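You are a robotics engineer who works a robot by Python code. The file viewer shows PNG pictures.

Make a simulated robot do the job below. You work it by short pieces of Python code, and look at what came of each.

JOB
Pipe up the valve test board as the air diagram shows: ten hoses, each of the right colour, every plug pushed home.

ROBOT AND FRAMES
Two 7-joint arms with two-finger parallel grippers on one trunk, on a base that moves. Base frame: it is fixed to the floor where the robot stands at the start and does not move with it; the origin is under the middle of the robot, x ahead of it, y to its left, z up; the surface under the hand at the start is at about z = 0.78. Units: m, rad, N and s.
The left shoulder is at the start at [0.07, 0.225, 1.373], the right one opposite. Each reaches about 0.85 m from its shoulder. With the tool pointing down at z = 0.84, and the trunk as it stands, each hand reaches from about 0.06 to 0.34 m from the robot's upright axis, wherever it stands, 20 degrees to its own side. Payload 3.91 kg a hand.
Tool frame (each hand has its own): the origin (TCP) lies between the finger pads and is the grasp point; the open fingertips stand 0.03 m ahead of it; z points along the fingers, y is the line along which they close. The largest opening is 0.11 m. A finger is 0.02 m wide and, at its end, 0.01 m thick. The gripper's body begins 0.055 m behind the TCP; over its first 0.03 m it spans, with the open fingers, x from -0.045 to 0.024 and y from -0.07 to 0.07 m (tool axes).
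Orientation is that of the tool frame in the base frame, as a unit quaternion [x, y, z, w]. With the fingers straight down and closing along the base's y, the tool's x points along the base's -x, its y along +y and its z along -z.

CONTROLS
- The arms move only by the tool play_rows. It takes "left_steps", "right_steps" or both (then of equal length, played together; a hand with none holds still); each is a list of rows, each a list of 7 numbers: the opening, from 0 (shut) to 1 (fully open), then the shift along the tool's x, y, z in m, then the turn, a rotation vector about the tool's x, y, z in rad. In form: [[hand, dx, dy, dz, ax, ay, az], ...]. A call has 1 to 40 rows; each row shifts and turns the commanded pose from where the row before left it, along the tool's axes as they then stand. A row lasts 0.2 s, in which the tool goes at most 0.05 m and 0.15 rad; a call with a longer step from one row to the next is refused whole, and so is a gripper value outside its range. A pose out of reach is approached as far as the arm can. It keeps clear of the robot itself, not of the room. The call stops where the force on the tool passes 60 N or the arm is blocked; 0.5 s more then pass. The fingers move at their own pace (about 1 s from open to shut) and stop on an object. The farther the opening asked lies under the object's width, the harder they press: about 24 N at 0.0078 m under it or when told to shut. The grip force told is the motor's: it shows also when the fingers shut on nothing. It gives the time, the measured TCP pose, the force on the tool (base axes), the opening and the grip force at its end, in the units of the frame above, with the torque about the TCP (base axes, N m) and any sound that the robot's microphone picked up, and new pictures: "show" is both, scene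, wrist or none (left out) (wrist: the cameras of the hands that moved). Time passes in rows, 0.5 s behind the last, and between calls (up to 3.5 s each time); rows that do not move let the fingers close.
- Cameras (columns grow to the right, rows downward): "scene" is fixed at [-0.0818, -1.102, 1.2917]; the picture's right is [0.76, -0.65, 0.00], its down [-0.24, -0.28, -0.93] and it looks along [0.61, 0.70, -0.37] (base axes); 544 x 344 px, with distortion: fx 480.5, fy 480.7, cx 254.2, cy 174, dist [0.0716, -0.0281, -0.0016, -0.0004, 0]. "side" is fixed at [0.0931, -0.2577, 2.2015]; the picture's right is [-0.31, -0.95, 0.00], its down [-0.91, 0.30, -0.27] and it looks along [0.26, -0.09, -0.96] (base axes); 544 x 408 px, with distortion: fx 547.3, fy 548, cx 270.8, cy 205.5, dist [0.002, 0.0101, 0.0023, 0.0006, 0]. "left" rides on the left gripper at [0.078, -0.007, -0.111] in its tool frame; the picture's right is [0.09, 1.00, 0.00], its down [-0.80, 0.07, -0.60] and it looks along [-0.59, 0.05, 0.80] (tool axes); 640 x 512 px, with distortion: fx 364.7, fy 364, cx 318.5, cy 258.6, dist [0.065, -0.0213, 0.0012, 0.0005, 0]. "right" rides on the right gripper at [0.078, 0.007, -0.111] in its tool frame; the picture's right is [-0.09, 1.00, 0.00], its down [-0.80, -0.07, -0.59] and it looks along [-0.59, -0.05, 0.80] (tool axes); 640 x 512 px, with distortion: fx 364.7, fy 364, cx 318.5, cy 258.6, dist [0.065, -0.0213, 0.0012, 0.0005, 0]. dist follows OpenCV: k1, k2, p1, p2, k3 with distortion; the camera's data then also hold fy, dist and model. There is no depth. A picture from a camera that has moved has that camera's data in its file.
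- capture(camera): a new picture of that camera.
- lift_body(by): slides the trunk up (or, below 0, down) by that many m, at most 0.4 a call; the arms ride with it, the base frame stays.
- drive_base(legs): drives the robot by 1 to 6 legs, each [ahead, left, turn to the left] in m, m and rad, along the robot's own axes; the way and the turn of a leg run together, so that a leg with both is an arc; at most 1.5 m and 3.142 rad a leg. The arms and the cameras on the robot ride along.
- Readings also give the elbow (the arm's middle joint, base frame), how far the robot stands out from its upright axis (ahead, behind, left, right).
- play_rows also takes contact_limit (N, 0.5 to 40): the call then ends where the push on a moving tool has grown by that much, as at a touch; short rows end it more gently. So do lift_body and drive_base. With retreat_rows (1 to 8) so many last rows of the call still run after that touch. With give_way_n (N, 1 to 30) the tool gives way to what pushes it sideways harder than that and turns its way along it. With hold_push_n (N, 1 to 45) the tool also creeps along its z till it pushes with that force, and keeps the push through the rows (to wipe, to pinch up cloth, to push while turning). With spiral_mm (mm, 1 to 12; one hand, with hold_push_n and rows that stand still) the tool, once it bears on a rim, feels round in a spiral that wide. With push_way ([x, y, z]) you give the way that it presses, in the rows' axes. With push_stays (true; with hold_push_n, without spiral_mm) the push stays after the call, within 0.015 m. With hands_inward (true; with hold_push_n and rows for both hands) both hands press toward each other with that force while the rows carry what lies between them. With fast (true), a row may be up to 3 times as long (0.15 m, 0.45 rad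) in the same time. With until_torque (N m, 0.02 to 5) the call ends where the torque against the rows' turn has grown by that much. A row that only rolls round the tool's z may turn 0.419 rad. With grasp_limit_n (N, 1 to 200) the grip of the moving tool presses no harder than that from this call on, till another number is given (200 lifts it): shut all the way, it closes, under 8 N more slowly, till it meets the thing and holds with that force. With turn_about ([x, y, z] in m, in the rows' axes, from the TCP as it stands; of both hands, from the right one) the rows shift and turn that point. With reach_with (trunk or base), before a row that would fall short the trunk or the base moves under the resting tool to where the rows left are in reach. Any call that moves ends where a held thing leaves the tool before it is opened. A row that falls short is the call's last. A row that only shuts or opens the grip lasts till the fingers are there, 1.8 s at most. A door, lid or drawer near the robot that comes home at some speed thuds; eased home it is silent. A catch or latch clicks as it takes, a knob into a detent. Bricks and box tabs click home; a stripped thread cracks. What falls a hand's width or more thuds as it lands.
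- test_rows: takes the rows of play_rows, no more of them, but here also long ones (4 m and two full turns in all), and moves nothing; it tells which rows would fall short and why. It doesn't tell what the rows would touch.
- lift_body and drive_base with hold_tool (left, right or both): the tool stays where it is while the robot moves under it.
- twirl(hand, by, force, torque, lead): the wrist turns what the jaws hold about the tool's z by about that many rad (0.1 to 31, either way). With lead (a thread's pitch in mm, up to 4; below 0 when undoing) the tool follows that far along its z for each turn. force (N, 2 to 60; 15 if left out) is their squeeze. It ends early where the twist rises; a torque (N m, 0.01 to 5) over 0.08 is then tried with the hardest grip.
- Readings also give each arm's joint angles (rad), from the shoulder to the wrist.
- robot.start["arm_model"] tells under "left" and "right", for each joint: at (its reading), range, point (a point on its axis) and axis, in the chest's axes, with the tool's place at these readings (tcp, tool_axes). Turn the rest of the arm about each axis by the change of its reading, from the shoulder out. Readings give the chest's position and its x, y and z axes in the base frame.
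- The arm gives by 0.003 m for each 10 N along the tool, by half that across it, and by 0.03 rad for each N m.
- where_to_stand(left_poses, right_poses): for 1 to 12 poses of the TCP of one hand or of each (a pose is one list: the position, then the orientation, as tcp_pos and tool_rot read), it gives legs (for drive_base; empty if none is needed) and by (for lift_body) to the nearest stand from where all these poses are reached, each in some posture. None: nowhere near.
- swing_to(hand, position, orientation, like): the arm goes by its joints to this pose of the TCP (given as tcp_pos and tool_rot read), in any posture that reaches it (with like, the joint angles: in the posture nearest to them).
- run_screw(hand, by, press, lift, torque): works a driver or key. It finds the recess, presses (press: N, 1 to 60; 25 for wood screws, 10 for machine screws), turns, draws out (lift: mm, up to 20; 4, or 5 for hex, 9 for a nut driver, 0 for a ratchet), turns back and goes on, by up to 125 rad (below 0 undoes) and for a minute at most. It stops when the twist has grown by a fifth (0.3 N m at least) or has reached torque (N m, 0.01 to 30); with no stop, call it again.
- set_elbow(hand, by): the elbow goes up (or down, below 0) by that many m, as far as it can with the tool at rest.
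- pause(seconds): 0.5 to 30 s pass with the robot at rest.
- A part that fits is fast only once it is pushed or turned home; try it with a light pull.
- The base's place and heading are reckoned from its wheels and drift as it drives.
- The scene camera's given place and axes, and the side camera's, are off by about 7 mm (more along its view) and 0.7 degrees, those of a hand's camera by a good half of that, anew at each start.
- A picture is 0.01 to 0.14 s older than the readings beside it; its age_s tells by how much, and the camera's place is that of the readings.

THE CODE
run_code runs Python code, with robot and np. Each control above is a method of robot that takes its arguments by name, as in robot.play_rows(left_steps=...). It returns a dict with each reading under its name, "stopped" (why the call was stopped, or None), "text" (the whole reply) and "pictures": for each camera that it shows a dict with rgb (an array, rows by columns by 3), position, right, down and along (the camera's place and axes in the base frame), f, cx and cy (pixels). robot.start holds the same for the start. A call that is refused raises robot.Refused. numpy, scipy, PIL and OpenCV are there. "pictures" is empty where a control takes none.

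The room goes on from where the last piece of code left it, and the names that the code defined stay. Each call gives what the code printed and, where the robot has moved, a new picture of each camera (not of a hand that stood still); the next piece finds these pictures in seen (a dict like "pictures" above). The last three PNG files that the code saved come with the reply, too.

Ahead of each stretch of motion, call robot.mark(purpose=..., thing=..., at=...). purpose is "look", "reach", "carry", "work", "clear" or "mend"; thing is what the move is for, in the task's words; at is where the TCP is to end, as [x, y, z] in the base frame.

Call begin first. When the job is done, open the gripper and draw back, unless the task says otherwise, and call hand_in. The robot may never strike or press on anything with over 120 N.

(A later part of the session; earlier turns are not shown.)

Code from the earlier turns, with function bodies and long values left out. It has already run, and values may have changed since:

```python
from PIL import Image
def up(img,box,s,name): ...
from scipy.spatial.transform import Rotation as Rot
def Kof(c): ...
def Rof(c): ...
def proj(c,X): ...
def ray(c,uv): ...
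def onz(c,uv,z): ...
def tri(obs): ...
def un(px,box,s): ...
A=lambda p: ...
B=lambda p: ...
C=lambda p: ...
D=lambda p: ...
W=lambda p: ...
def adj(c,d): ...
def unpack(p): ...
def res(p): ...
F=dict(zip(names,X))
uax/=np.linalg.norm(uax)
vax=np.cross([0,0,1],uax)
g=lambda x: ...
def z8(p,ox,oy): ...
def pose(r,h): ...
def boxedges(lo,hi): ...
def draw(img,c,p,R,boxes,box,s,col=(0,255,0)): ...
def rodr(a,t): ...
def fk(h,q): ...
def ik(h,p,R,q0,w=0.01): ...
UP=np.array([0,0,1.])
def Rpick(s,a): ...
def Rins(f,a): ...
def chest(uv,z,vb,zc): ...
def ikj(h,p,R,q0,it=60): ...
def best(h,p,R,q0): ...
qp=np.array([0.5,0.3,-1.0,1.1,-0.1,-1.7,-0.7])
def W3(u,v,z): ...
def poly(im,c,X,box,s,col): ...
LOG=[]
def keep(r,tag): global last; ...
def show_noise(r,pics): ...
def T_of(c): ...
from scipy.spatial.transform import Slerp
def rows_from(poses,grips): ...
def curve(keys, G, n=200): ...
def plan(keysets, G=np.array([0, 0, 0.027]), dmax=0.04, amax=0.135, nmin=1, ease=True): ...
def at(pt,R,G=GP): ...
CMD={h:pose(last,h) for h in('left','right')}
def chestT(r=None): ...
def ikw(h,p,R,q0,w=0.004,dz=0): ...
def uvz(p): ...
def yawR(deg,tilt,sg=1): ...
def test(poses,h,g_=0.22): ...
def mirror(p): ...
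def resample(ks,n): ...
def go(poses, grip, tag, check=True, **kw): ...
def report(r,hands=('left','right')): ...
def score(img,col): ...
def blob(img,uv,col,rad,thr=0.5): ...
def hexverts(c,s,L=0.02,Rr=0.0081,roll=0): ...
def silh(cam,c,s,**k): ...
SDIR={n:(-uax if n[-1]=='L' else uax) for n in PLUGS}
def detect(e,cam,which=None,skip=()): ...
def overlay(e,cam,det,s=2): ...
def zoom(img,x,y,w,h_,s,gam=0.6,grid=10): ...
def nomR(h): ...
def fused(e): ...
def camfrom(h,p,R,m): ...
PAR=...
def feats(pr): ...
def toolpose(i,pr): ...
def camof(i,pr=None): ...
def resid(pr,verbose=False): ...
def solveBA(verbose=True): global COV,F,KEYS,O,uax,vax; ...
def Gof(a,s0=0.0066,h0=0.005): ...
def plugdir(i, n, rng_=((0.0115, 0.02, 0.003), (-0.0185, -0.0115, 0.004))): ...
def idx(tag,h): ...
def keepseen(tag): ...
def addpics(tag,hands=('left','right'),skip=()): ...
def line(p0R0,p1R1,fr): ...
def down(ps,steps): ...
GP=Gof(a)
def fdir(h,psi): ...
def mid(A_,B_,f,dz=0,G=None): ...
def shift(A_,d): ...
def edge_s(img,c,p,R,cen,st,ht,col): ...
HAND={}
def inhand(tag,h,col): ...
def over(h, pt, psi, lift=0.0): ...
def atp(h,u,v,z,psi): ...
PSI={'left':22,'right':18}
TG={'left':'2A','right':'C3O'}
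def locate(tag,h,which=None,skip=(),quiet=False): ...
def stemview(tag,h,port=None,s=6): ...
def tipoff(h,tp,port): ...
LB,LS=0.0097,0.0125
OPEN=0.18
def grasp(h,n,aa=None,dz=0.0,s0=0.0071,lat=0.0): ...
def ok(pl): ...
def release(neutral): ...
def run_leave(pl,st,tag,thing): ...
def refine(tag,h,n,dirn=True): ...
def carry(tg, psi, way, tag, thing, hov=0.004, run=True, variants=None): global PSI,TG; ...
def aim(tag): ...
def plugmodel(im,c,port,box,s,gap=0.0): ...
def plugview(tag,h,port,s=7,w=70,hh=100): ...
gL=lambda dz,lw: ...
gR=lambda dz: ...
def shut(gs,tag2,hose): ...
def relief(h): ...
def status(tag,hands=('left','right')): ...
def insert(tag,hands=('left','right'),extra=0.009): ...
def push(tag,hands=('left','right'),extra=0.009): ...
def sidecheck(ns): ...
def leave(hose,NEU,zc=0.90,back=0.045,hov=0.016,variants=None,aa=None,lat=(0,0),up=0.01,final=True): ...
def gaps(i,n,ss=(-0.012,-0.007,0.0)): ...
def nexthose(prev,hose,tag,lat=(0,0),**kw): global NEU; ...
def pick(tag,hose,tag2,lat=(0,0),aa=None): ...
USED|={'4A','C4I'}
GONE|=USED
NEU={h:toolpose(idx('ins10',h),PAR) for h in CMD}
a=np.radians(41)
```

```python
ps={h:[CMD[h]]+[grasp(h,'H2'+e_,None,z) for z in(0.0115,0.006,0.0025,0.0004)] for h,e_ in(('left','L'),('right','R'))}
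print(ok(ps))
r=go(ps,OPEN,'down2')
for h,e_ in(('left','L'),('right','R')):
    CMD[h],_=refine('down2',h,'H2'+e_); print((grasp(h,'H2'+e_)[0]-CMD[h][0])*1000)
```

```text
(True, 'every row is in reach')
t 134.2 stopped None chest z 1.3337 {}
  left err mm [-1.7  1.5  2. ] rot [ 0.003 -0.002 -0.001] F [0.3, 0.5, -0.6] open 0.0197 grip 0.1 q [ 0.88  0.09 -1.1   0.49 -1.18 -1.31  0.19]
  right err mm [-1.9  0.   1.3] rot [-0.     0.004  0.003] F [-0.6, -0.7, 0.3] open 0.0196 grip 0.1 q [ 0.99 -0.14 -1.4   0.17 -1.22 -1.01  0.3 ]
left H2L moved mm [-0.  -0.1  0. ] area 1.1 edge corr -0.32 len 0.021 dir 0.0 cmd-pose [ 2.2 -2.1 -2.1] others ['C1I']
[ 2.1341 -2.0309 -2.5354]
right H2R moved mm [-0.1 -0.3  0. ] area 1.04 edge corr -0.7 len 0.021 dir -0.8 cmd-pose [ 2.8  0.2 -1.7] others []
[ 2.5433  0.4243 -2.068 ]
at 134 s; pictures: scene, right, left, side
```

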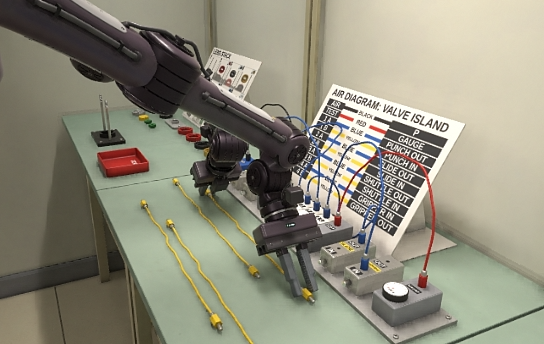

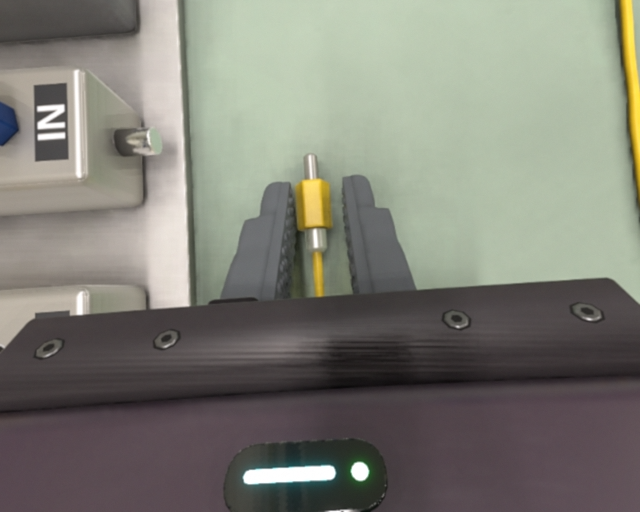

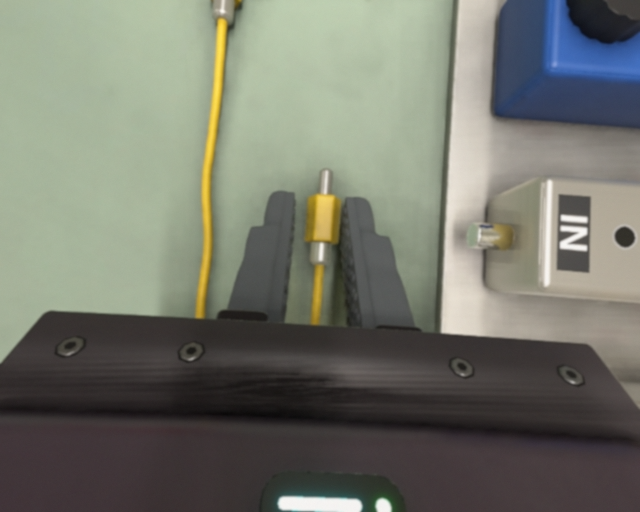

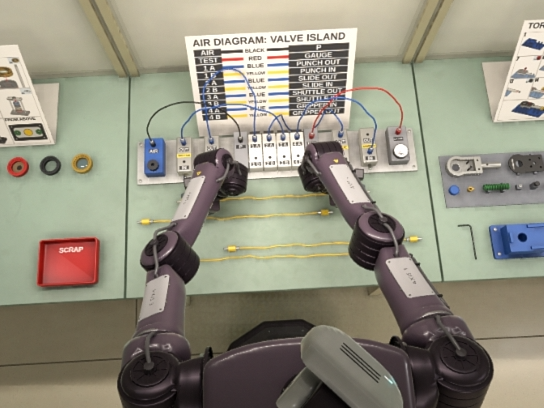

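```python
r=shut({h:grasp(h,'H2'+e_,dz=-0.0003) for h,e_ in(('left','L'),('right','R'))},'grip2','H2')
```

```text
t 135.3 stopped None chest z 1.3326 {}
  left err mm [-0.9 -1.7  1.4] rot [ 0.004 -0.001 -0.   ] F [-0.5, 0.3, 1.1] open 0.0136 grip 23.6 q [ 0.89  0.08 -1.1   0.46 -1.16 -1.3   0.16]
  right err mm [ 1.1 -0.2 -0.7] rot [ 0.006  0.001 -0.007] F [-0.8, -0.3, 1.1] open 0.0136 grip 23.8 q [ 0.99 -0.14 -1.35  0.15 -1.18 -1.05  0.24]
left centre [-0.0011  0.      0.0313] len 0.021 tilt 41.2 front margin mm 2.85 lower corner under axis mm 4.25
right centre [-0.0005  0.      0.0292] len 0.0209 tilt 40.74 front margin mm 1.83 lower corner under axis mm 6.23
at 135 s; pictures: scene, right, left, side, a.png
```

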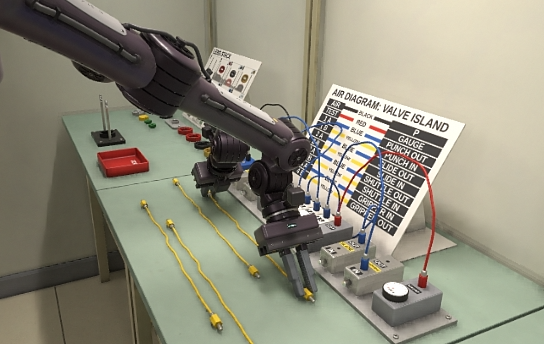

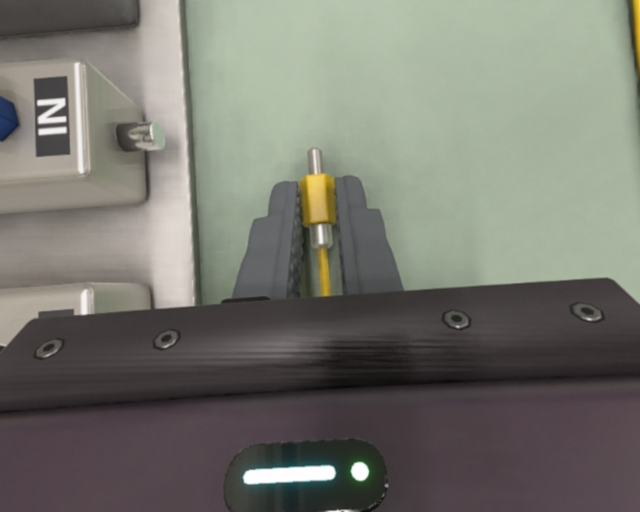

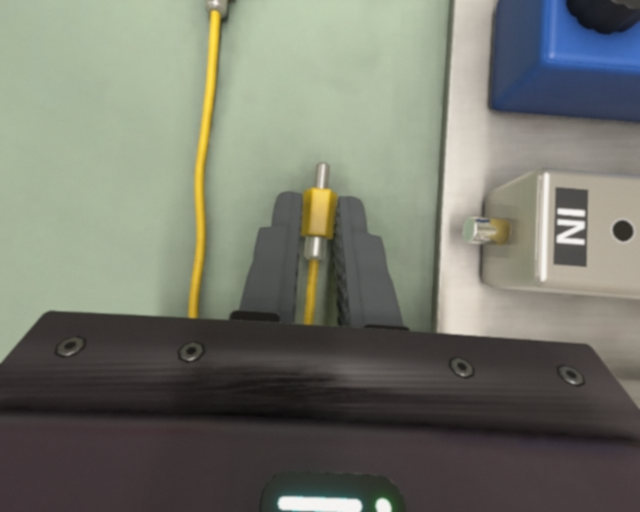

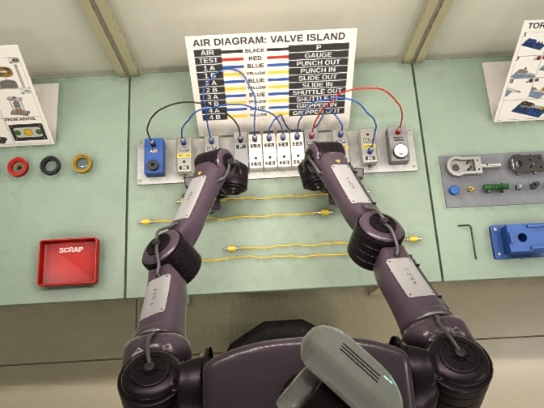

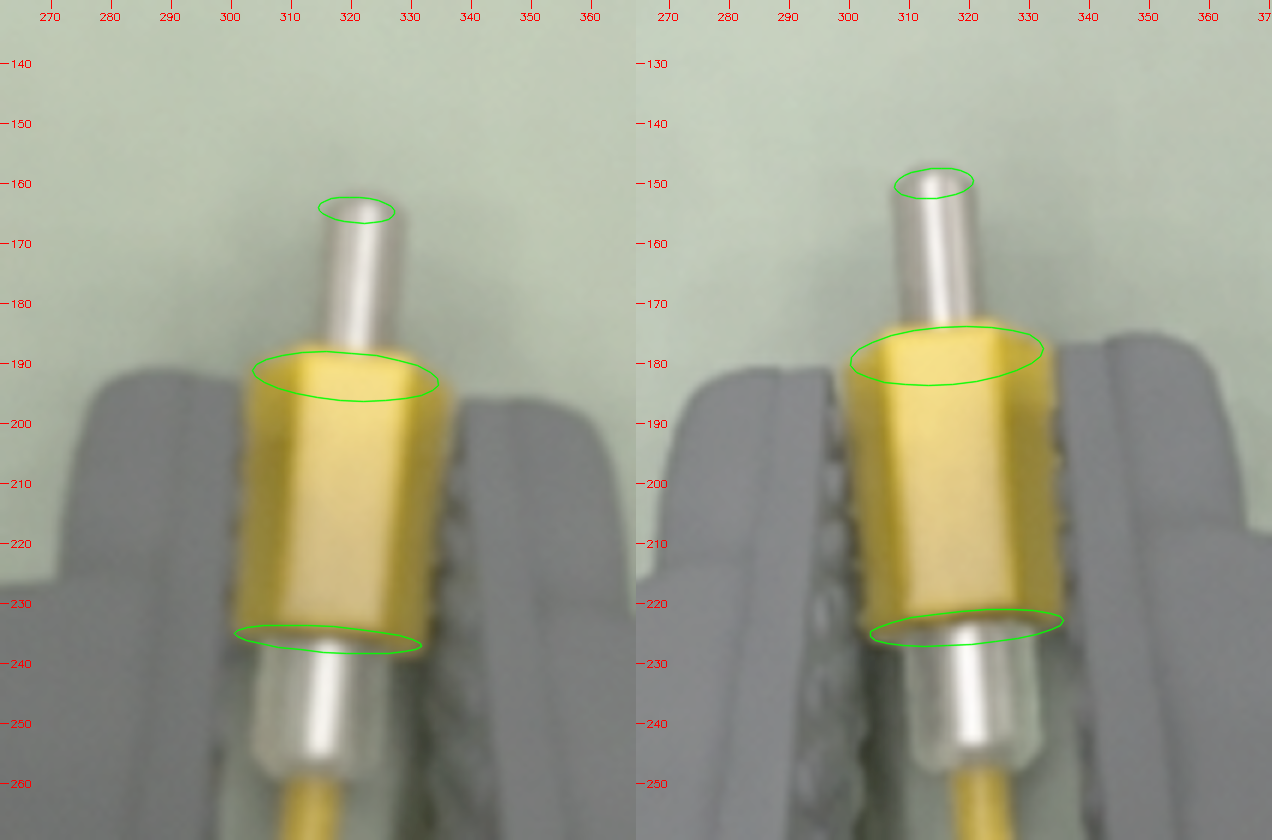

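```python
cen,st_=HAND['left']; HAND['left']=(cen+0.0005*np.array([st_[2],0,-st_[0]]),st_)
r=carry(('4B','C4O'),(15,45),[((-0.01,-0.15,0.91),(0.31,-0.15,0.91)),((0.05,-0.075,0.90),(0.295,-0.042,0.905)),((0.057,-0.054,0.885),(0.256,-0.004,0.888))],'over2','yellow hose to 4B and GRIPPER OUT',hov=0.006)
```

```text
(0.35, 0.4, 0.02) right hand would fall short: row 12, 14, 15, 16, 17 (row 12: the arm would meet the robot's body; short by 0.005 m and 0.052 rad; another posture of the arm reaches the last pose; with reach_with the robot looks for a place from which the rows are in reach)
27 rows
t 141.7 stopped None chest z 1.333 {}
  left err mm [ 0.7 -1.  -0.8] rot [ 0.    -0.002  0.   ] F [0.0, -0.5, 0.5] open 0.0136 grip 23.9 q [ 0.53  0.12 -1.04  1.16  0.14 -0.73  0.73]
  right err mm [-0.  -0.5 -0.4] rot [ 0.001 -0.003  0.004] F [0.6, -0.3, -0.6] open 0.0136 grip 24.1 q [ 0.71  0.4  -0.21  0.56 -0.96 -0.18  0.01]
left seen {'2B': (-0.1, -0.1), '3B': (-0.0, 0.0), '4B': (0.2, 0.1), 'C4O': (-0.1, -0.0)} d [-0.3  0.6 -0.1  0.7  0.   2.6]
left 4B tip off mm [-0.1  0.1  5.1] axis [ 0.001  0.001 -1.   ]
right seen {'1B': (-0.0, -0.0), '2B': (-0.0, -0.0), '3B': (-0.2, 0.0), '4B': (0.4, 0.0), 'C3I': (0.0, 0.0), 'C4O': (-0.1, -0.0)} d [ 0.1  0.2 -0.4 -0.1 -0.2  0.4]
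right C4O tip off mm [ 1.1 -0.6  6.2] axis [ 0.003 -0.001 -1.   ]
at 142 s; pictures: scene, right, left, side, a.png
```

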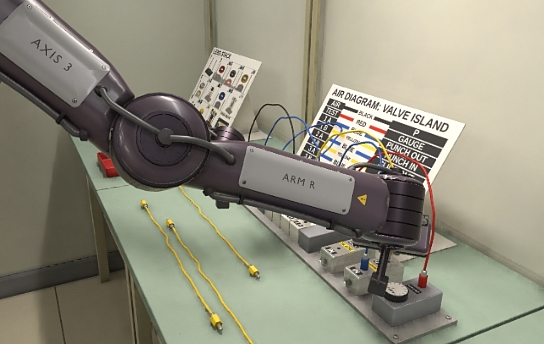

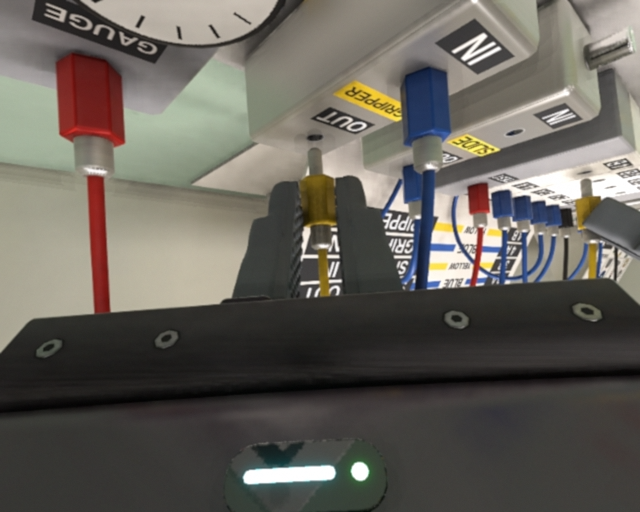

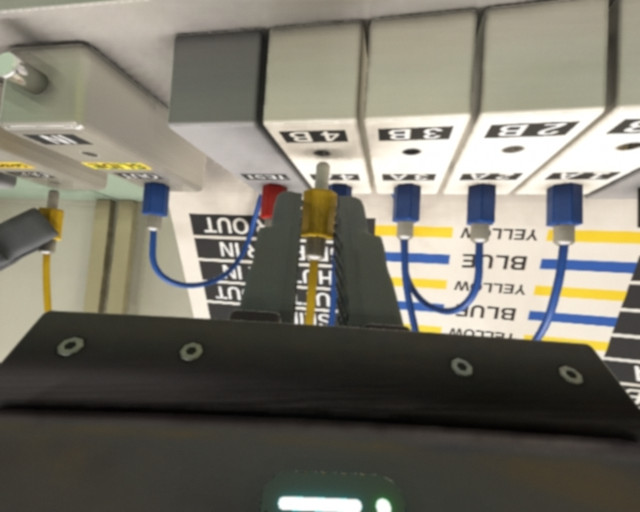

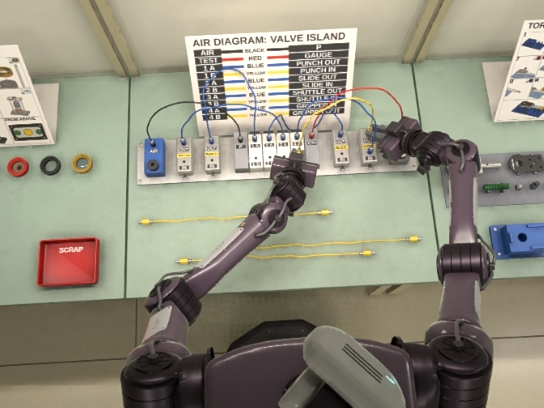

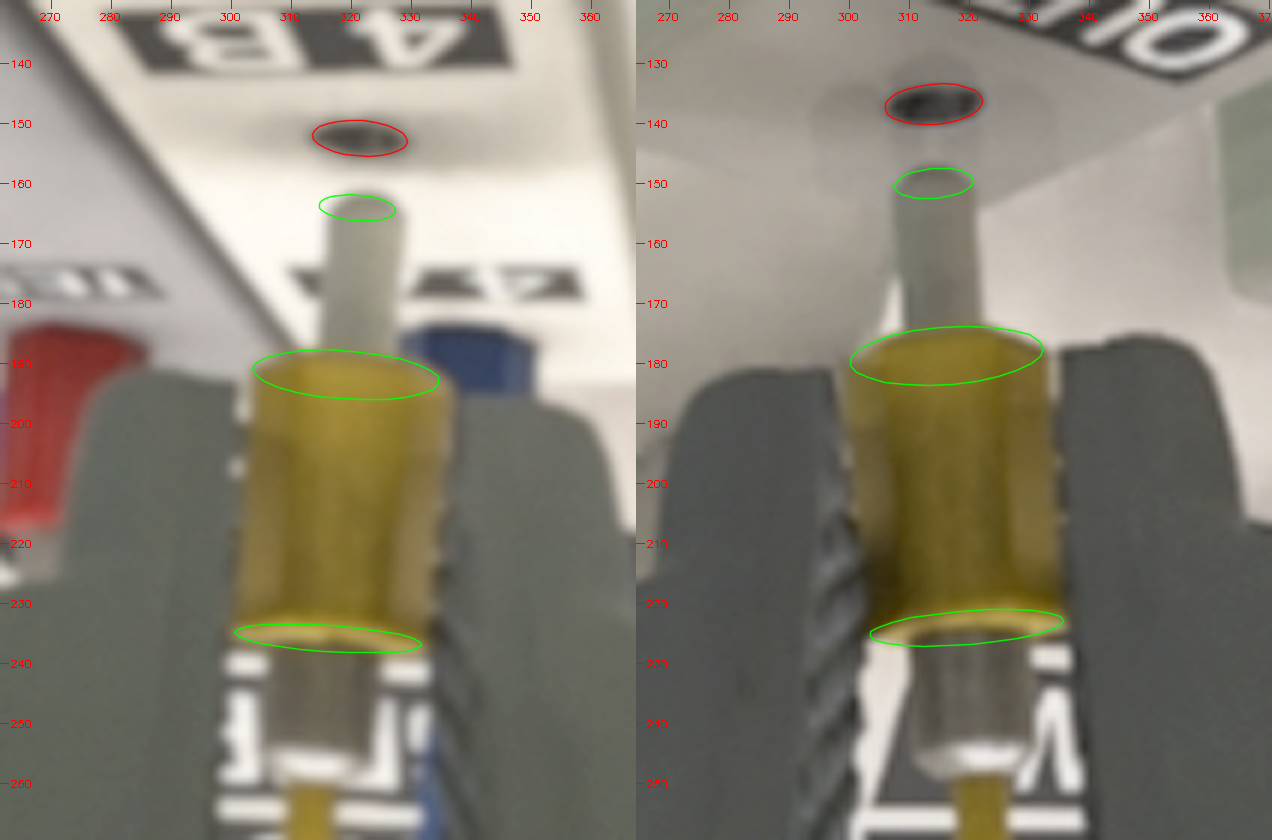

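```python
for h,dy,ds in(('left',0.0006,0.0),('right',0.0,0.0)):
    cen,st_=HAND[h]; HAND[h]=(cen+st_*ds+[0,dy,0],st_)
r=insert('ins2')
```

```text
t 143.6 stopped stopped in row 6 (right hand): the force on the tool changed by as much as was asked; the commanded pose now lies on the row's line, as far along as the tool got chest z 1.3325 {}
  left err mm [-0.3 -1.2  3. ] rot [ 0.    -0.002  0.   ] F [-0.9, -0.4, -0.9] open 0.0136 grip 24.1 q [ 0.53  0.1  -1.04  1.12  0.14 -0.7   0.73]
  right err mm [ 0.9 -0.   5.9] rot [ 0.001 -0.003  0.007] F [-2.4, 0.7, 1.0] open 0.0136 grip 23.9 q [ 0.76  0.38 -0.23  0.47 -0.96 -0.14 -0.03]
left 4B tip off mm [-0.1 -0.1 -3.3] ['2B', '3B']
right C4O tip off mm [ 1.2  0.6 -0.4] ['C3I']
at 144 s; pictures: scene, right, left, side, a.png
```

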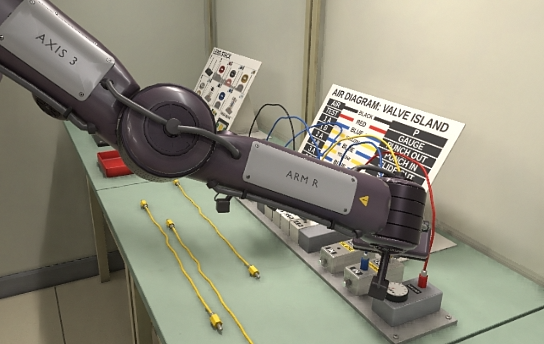

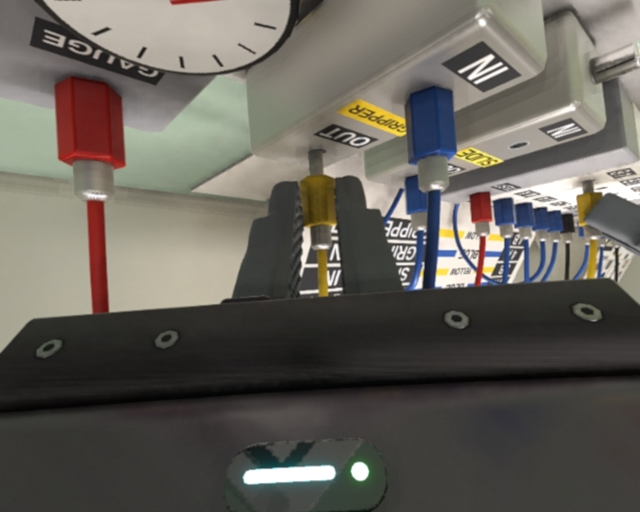

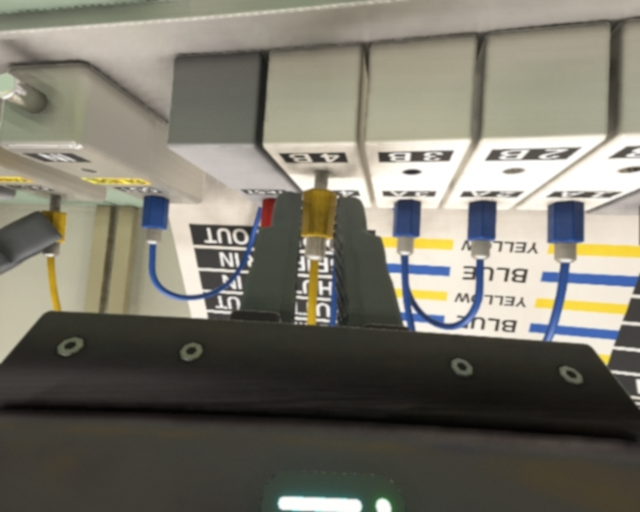

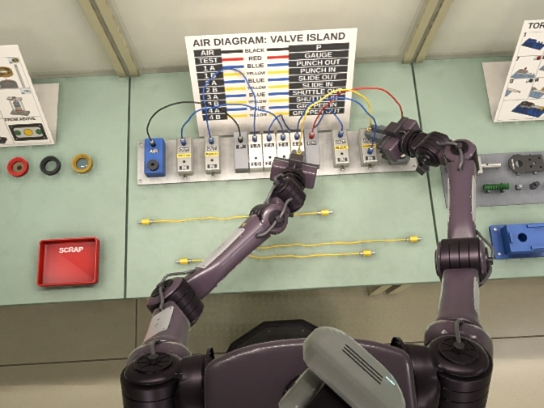

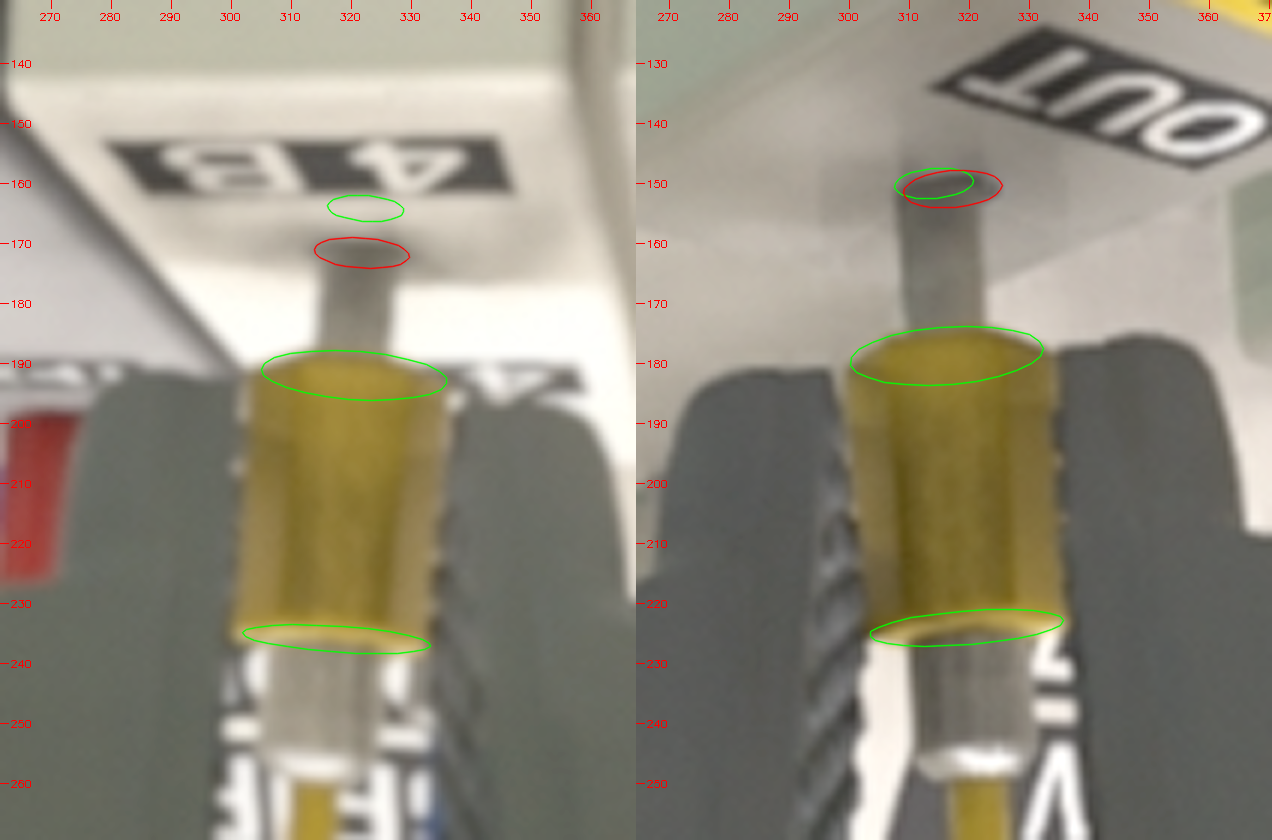

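```python
def crossview(tag,h,s=9):
    o='left' if h=='right' else 'right'; i=idx(tag,o); c=camof(i); p,R=toolpose(idx(tag,h),PAR); cen,st_=HAND[h]
    uv=proj(c,p+R@cen)[0]; x0=int(np.clip(uv[0]-30,0,580)); y0=int(uv[1]-48); im=zoom(LOG[i]['pic']['rgb'],x0,y0,60,90,s,gam=0.7)
    poly(im,c,p+np.array([cen+st_*(LB+LS),cen-st_*0.0195])@R.T,(x0,y0),s,(0,255,0)); th=np.linspace(0,2*np.pi,25)
    poly(im,c,F[TG[h]]+0.0035*(np.outer(np.cos(th),uax)+np.outer(np.sin(th),vax)),(x0,y0),s,(255,0,0)); return im
Image.fromarray(np.hstack([crossview('over2','right'),crossview('ins2a','right')])).save('a.png')
```

```text
at 144 s; pictures: a.png
```

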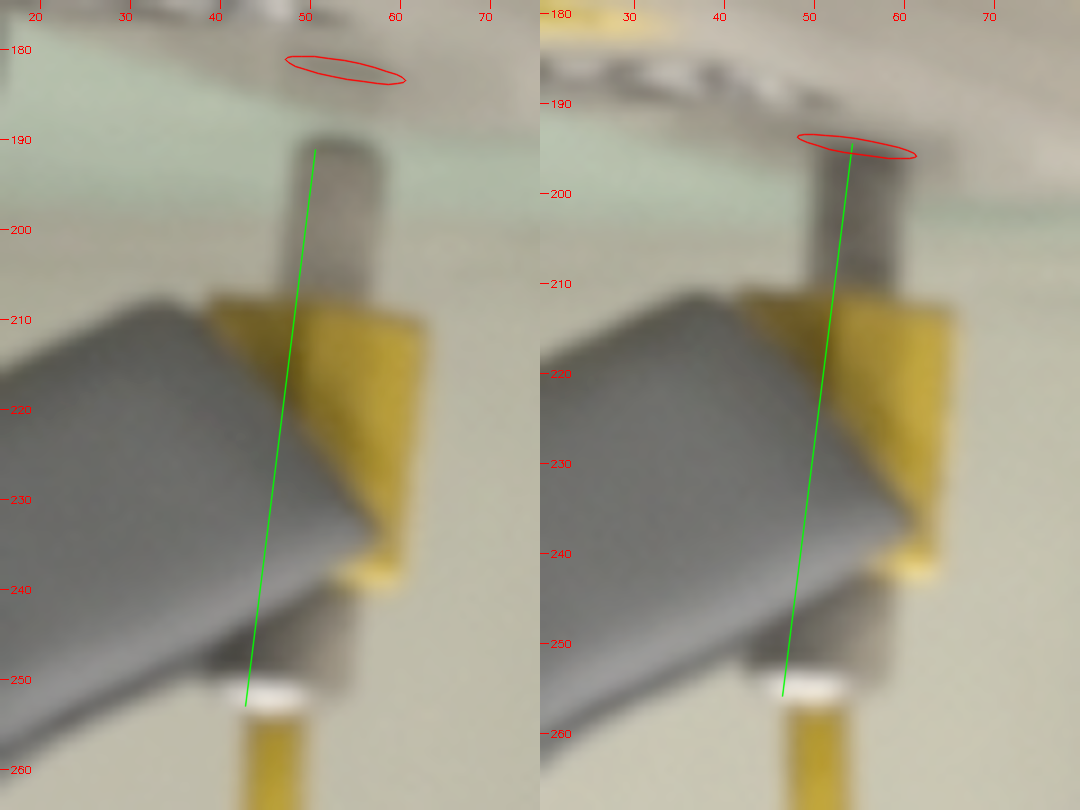

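```python
for h in CMD:
    z=tipoff(h,toolpose(idx('ins2a',h),PAR),TG[h])[2]/1000; CMD[h]=over(h,F[TG[h]],PSI[h],LS+z)
cen,st_=HAND['right']; ht=np.array([st_[2],0,-st_[0]]); HAND['right']=(cen+[0,-0.0017,0]-0.001*ht,st_)
ps={'right':[CMD['right']]+[over('right',F['C4O'],45,LS+l) for l in(-0.0002,-0.001,-0.0025,-0.0045,-0.0065)],
    'left':[CMD['left']]+[over('left',F['4B'],15,LS+l) for l in(-0.004,-0.0045,-0.005,-0.0055,-0.006)]}
r=go(ps,0.0,'ins2b',contact_limit=7.5); o=status('ins2b')
Image.fromarray(np.hstack([stemview('ins2b','right','C4O'),crossview('ins2b','right',s=9)[:810].repeat(1,0) if False else np.pad(crossview('ins2b','right'),((0,30),(0,0),(0,0)))])).save('a.png')
```

```text
t 145.6 stopped None chest z 1.3327 {}
  right err mm [ 0.6 -1.   1. ] rot [ 0.001 -0.01   0.006] F [1.1, 0.4, 2.4] open 0.0136 grip 24.5 q [ 0.75  0.38 -0.23  0.46 -0.94 -0.13 -0.05]
  left err mm [ 0.8 -1.8 -0.5] rot [ 0.002 -0.003  0.001] F [0.6, 0.3, 3.3] open 0.0136 grip 25.0 q [ 0.53  0.1  -1.04  1.11  0.15 -0.7   0.73]
left 4B tip off mm [-0.2  0.5 -5.8] ['2B', '3B']
right C4O tip off mm [ 0.9  1.5 -5.2] ['C3I']
at 146 s; pictures: scene, right, side, a.png
```

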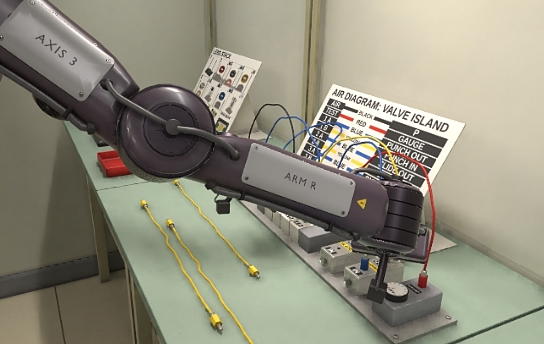

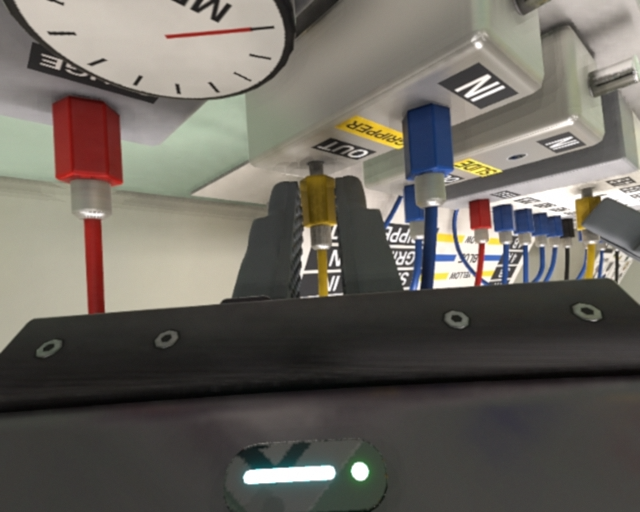

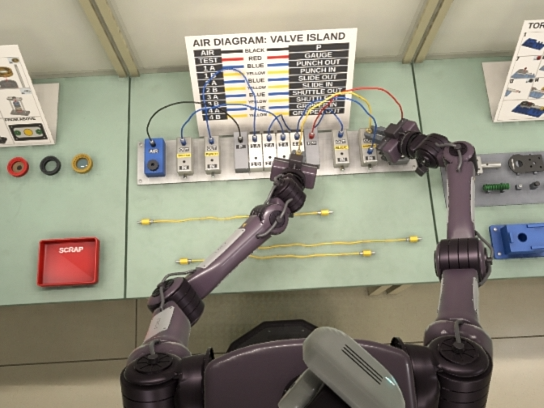

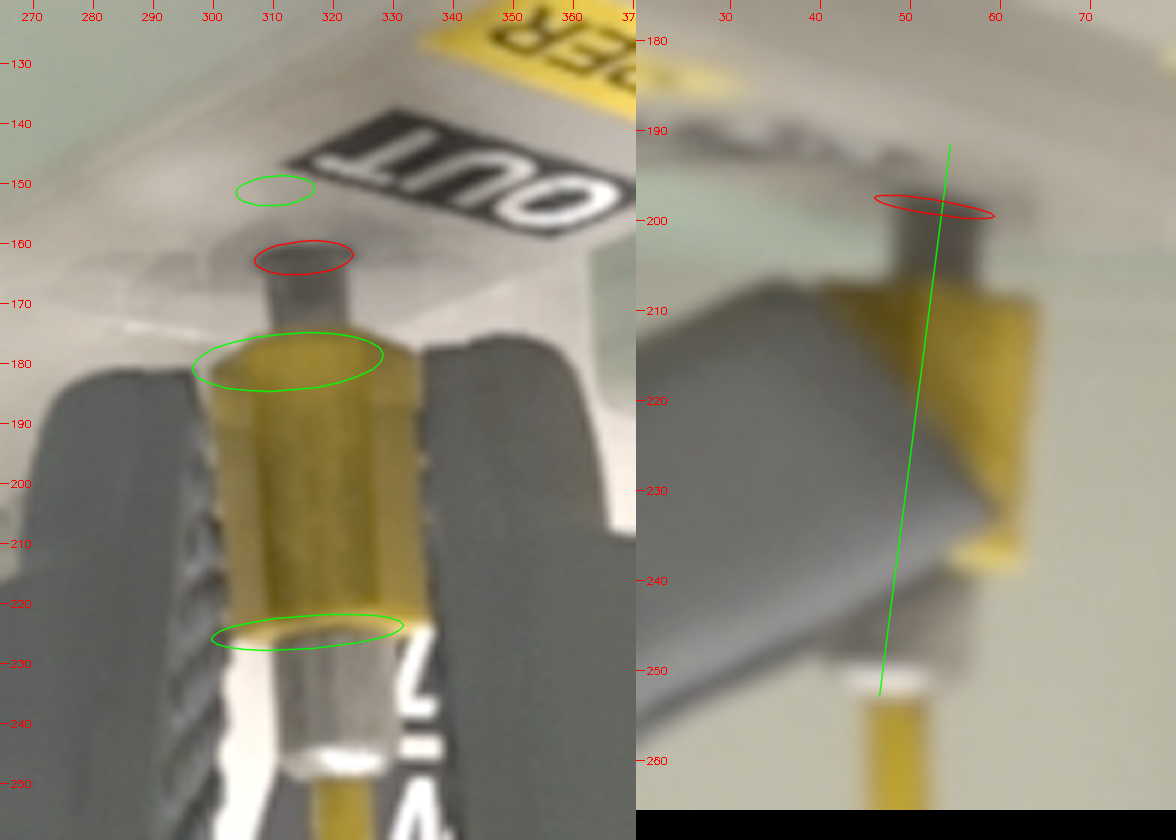

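```python
r=push('ins2')
```

```text
t 147.0 stopped None chest z 1.333 {'heard': 'snap, snap'}
  left err mm [-0.3 -0.   7.7] rot [-0.012 -0.02   0.006] F [1.3, 0.3, 13.6] open 0.0136 grip 23.9 q [ 0.53  0.08 -1.05  1.07  0.18 -0.65  0.73]
  right err mm [ 1.2 -1.2  8.2] rot [ 0.007 -0.022  0.005] F [-2.2, -0.7, 16.6] open 0.0136 grip 23.7 q [ 0.85  0.35 -0.27  0.25 -0.93 -0.04 -0.14]
left 4B tip off mm [ -0.4  -0.3 -12.5] ['2B', '3B']
right C4O tip off mm [  0.4   1.4 -12.4] []
at 147 s; pictures: scene, right, left, side, a.png
```

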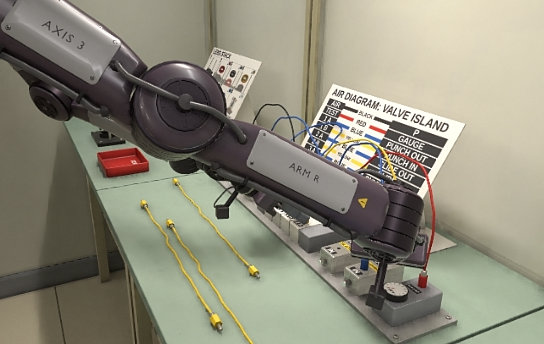

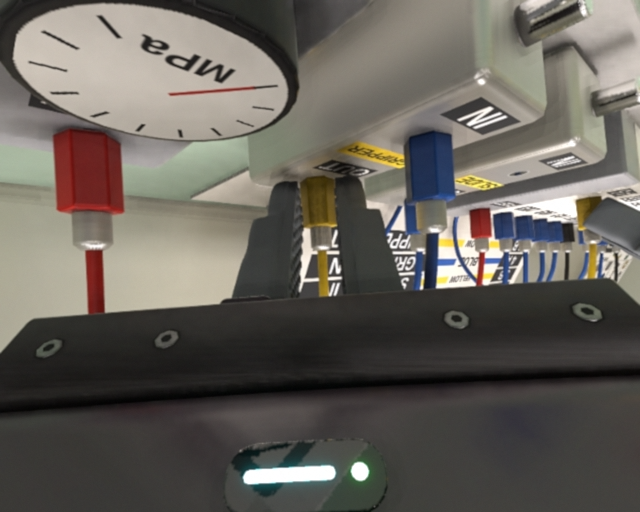

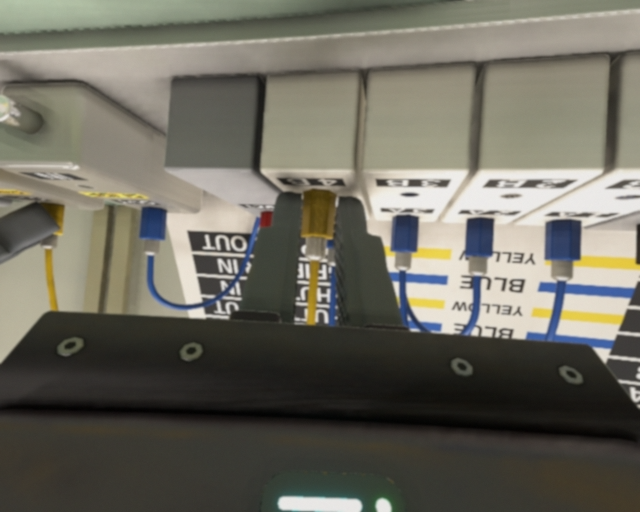

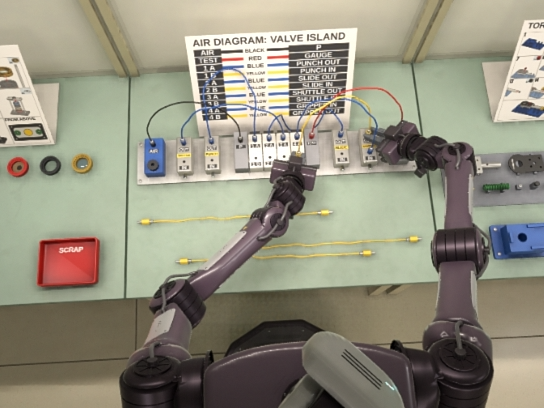

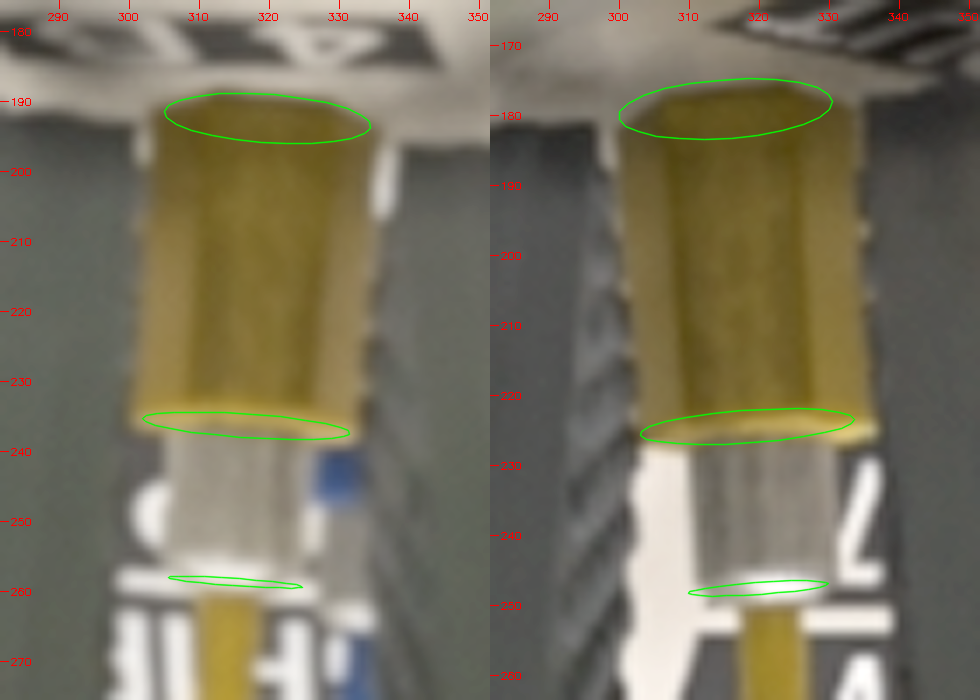

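```python
USED|={'4B','C4O'}; GONE|=USED
def leave(hose,NEU,zc=0.885,back=(0.055,0.055),hov=0.016,variants=None,aa=None,lat=(0,0),up=0.0,via=None):
    st={h:(NEU[h][0],CMD[h][1]) for h in CMD}; aa=a if aa is None else aa
    for fr,rf,dz,da in variants or [(0.65,0.5,0.0,5),(0.6,0.6,0.0,0),(0.75,0.5,-0.02,6),(0.75,0.5,-0.02,12),(0.4,0.5,0.0,6),(0.85,0.45,-0.03,12)]:
        K={}
        for j,(h,e_) in enumerate((('left','L'),('right','R'))):
            k1=shift(st[h],-st[h][1][:,2]*back[j]+UP*up); k4=grasp(h,hose+e_,aa,hov,lat=lat[j]); k3=grasp(h,hose+e_,aa-np.radians(da),hov+0.02,lat=lat[j])
            sl=Slerp([0,1],Rot.from_matrix([k1[1],k3[1]])); ks=[st[h],k1]
            if via: ks.append(at(W3(*via[j][:3]),sl(via[j][3]).as_matrix(),GP))
            pt=(ks[-1][0]+ks[-1][1]@GP)*(1-fr)+(k3[0]+k3[1]@GP)*fr; pt[2]=zc+dz
            K[h]=ks+[at(pt,sl(rf).as_matrix(),GP),k3,k4]
        pl=plan(K,GP,dmax=0.035); good,t=ok({h:[CMD[h]]+pl[h]+[grasp(h,hose+e_,aa)] for h,e_ in(('left','L'),('right','R'))})
        if good: print('ok',(fr,rf,dz,da),len(pl['left'])); return pl,st
        print((fr,rf,dz,da),len(pl['left']),t[:500])
a=np.radians(40)
r=nexthose('ins2','H4','hov4',back=(0.055,0.085),via=((-0.03,-0.13,0.89,0.15),(0.285,-0.125,0.90,0.15)))
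```

```text
(0.65, 0.5, 0.0, 5) 20 right hand would fall short: row 20, 21 (row 20: the arm would meet the robot's body; short by 0.016 m and 0.052 rad; the last pose is in reach with the trunk moved by -0.2 m; with reach_with the robot looks for a place from which the rows are in reach)
(0.6, 0.6, 0.0, 0) 19 right hand would fall short: row 18, 19, 20 (row 18: the arm would meet the robot's body; short by 0.012 m and 0.052 rad; the last pose is in reach with the trunk moved by -0.2 m; with reach_with the robot looks for a place from which the rows are in reach)
(0.75, 0.5, -0.02, 6) 22 right hand would fall short: row 22, 23 (row 22: joint 5 at its end (1 is at the shoulder); short by 0.013 m and 0.052 rad; the last pose is in reach with the trunk moved by -0.2 m; with reach_with the robot looks for a place from which the rows are in reach)
(0.75, 0.5, -0.02, 12) 22 right hand would fall short: row 22, 23 (row 22: joint 5 at its end (1 is at the shoulder); short by 0.007 m and 0.052 rad; the last pose is in reach with the trunk moved by -0.2 m; with reach_with the robot looks for a place from which the rows are in reach)
(0.4, 0.5, 0.0, 6) 19 right hand would fall short: row 19, 20 (row 19: the arm would meet the robot's body; short by 0.013 m and 0.052 rad; the last pose is in reach with the trunk moved by -0.2 m; with reach_with the robot looks for a place from which the rows are in reach)
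(0.85, 0.45, -0.03, 12) 25 right hand would fall short: row 25, 26 (row 25: joint 5 at its end (1 is at the shoulder); short by 0.006 m and 0.052 rad; the last pose is in reach with the trunk moved by -0.2 m; with reach_with the robot looks for a place from which the rows are in reach)
at 147 s; pictures: scene, side
```

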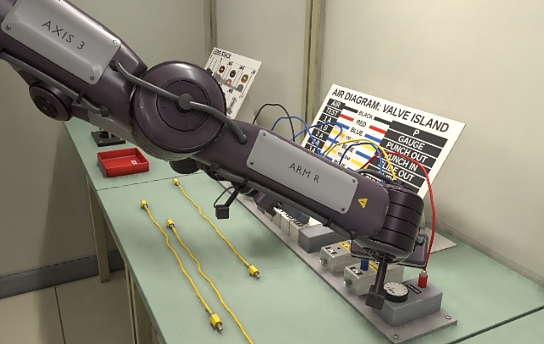

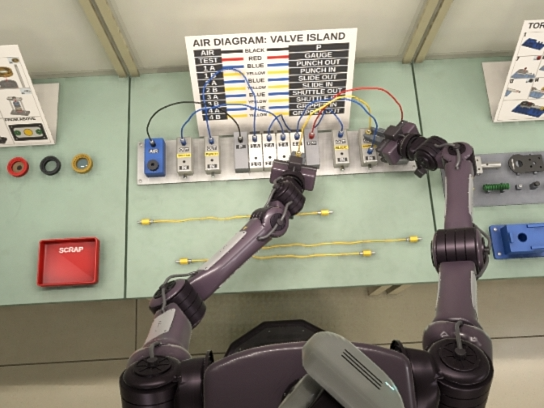

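```python
def leave2(hose,NEU,aa,tm,via,back=(0.055,0.085),hov=0.016,zc=0.87,fr=0.7):
    st={h:(NEU[h][0],CMD[h][1]) for h in CMD}; K={}
    for j,(h,e_) in enumerate((('left','L'),('right','R'))):
        k1=shift(st[h],-st[h][1][:,2]*back[j]); k4=grasp(h,hose+e_,aa,hov); k3=grasp(h,hose+e_,aa-np.radians(8),hov+0.018)
        Rm=Rpick(SDIR[hose+e_],np.radians(tm)); sl=Slerp([0,1],Rot.from_matrix([k1[1],Rm])); ks=[st[h],k1]
        if via: ks.append(at(W3(*via[j][:3]),sl(via[j][3]).as_matrix(),GP))
        pt=(ks[-1][0]+ks[-1][1]@GP)*(1-fr)+(k3[0]+k3[1]@GP)*fr; pt[2]=zc
        K[h]=ks+[at(pt,Rm,GP),k3,k4]
    pl=plan(K,GP,dmax=0.035); good,t=ok({h:[CMD[h]]+pl[h]+[grasp(h,hose+e_,aa)] for h,e_ in(('left','L'),('right','R'))})
    print(np.degrees(aa).round(),tm,len(pl['left']),t[:260]); return (pl,st) if good else None
VIA=((-0.03,-0.13,0.89,0.2),(0.285,-0.125,0.90,0.2))
for ad in(40,37,34):
    for tm in(5,-10): res_=leave2('H4',NEU,np.radians(ad),tm,VIA)
for ad in (40,36): print(ikw('right',*grasp('right','H4R',np.radians(ad)),qp))
for hs in('H7','H8'): print(hs); res_=leave(hs,NEU,back=(0.055,0.085),via=((-0.03,-0.13,0.89,0.15),(0.285,-0.125,0.90,0.15)))
```

```text
40.0 5 20 right hand would fall short: row 20, 21 (row 20: joint 5 at its end (1 is at the shoulder); short by 0.009 m and 0.052 rad; the last pose is in reach with the trunk moved by -0.2 m; with reach_with the robot looks for a place from which the rows are in reach)
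40.0 -10 21 right hand would fall short: row 21, 22 (row 21: joint 5 at its end (1 is at the shoulder); short by 0.008 m and 0.052 rad; the last pose is in reach with the trunk moved by -0.2 m; with reach_with the robot looks for a place from which the rows are in reach)
37.0 5 21 right hand would fall short: row 21, 22 (row 21: the arm would meet the robot's body; short by 0.004 m and 0.035 rad; the last pose is in reach with the trunk moved by -0.2 m; with reach_with the robot looks for a place from which the rows are in reach)
37.0 -10 21 right hand would fall short: row 21, 22 (row 21: the arm would meet the robot's body; short by 0.004 m and 0.035 rad; the last pose is in reach with the trunk moved by -0.2 m; with reach_with the robot looks for a place from which the rows are in reach)
34.0 5 22 right hand would fall short: row 23 (row 23: the arm would meet the robot's body; short by 0.007 m and 0.0 rad; the last pose is in reach with the trunk moved by -0.2 m; with reach_with the robot looks for a place from which the rows are in reach)
34.0 -10 21 right hand would fall short: row 22 (row 22: the arm would meet the robot's body; short by 0.007 m and 0.0 rad; the last pose is in reach with the trunk moved by -0.2 m; with reach_with the robot looks for a place from which the rows are in reach)
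(array([ 0.5778, -0.0276, -0.9825,  0.8454, -0.1083, -1.7408, -0.6869]), np.float64(1.5330621973316726e-05), np.float64(0.26630687340531556))
(array([ 0.5398,  0.0094, -0.9271,  0.9298, -0.1036, -1.7241, -0.7219]), np.float64(1.478158255853449e-05), np.float64(0.28300353561367153))
H7
ok (0.65, 0.5, 0.0, 5) 19
H8
ok (0.65, 0.5, 0.0, 5) 19
at 147 s; pictures: scene, side
```

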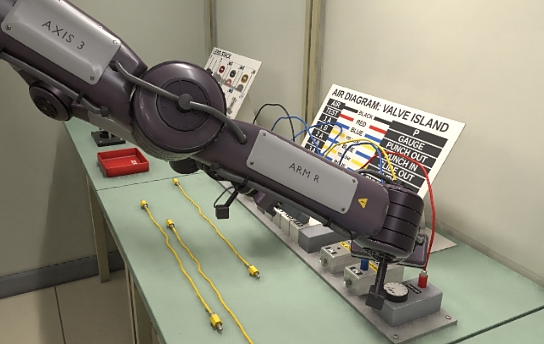

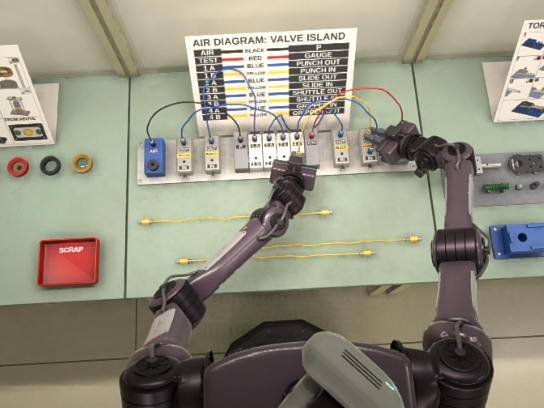

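```python
r=nexthose('ins2','H7','hov7',back=(0.055,0.085),via=((0.0,-0.14,0.89,0.15),(0.305,-0.13,0.90,0.15)),zc=0.87)
```

```text
ok (0.65, 0.5, 0.0, 5) 19
t 153.7 stopped None chest z 1.3323 {}
  left err mm [ 2.1  0.1 -0.7] rot [-0.001  0.002  0.001] F [-0.2, -0.6, -0.7] open 0.0197 grip 0.0 q [ 1.26 -0.22 -2.39  1.03 -1.47 -0.04  1.41]
  right err mm [ 1.5  1.7 -2. ] rot [-0.001  0.002 -0.001] F [0.7, -0.2, -0.1] open 0.0196 grip 0.1 q [ 1.22  0.47 -2.12  1.37 -1.46 -0.55  1.15]
left H7L moved mm [1.3 1.1 0. ] area 1.15 edge corr -0.25 len 0.0208 dir 0.8 cmd-pose [-2.1 -0.1  0.2] others []
right H7R moved mm [-0.9 -0.2  0. ] area 1.11 edge corr -0.62 len 0.0211 dir 0.2 cmd-pose [-1.4 -1.1  0.9] others []
at 154 s; pictures: scene, right, left, side
```

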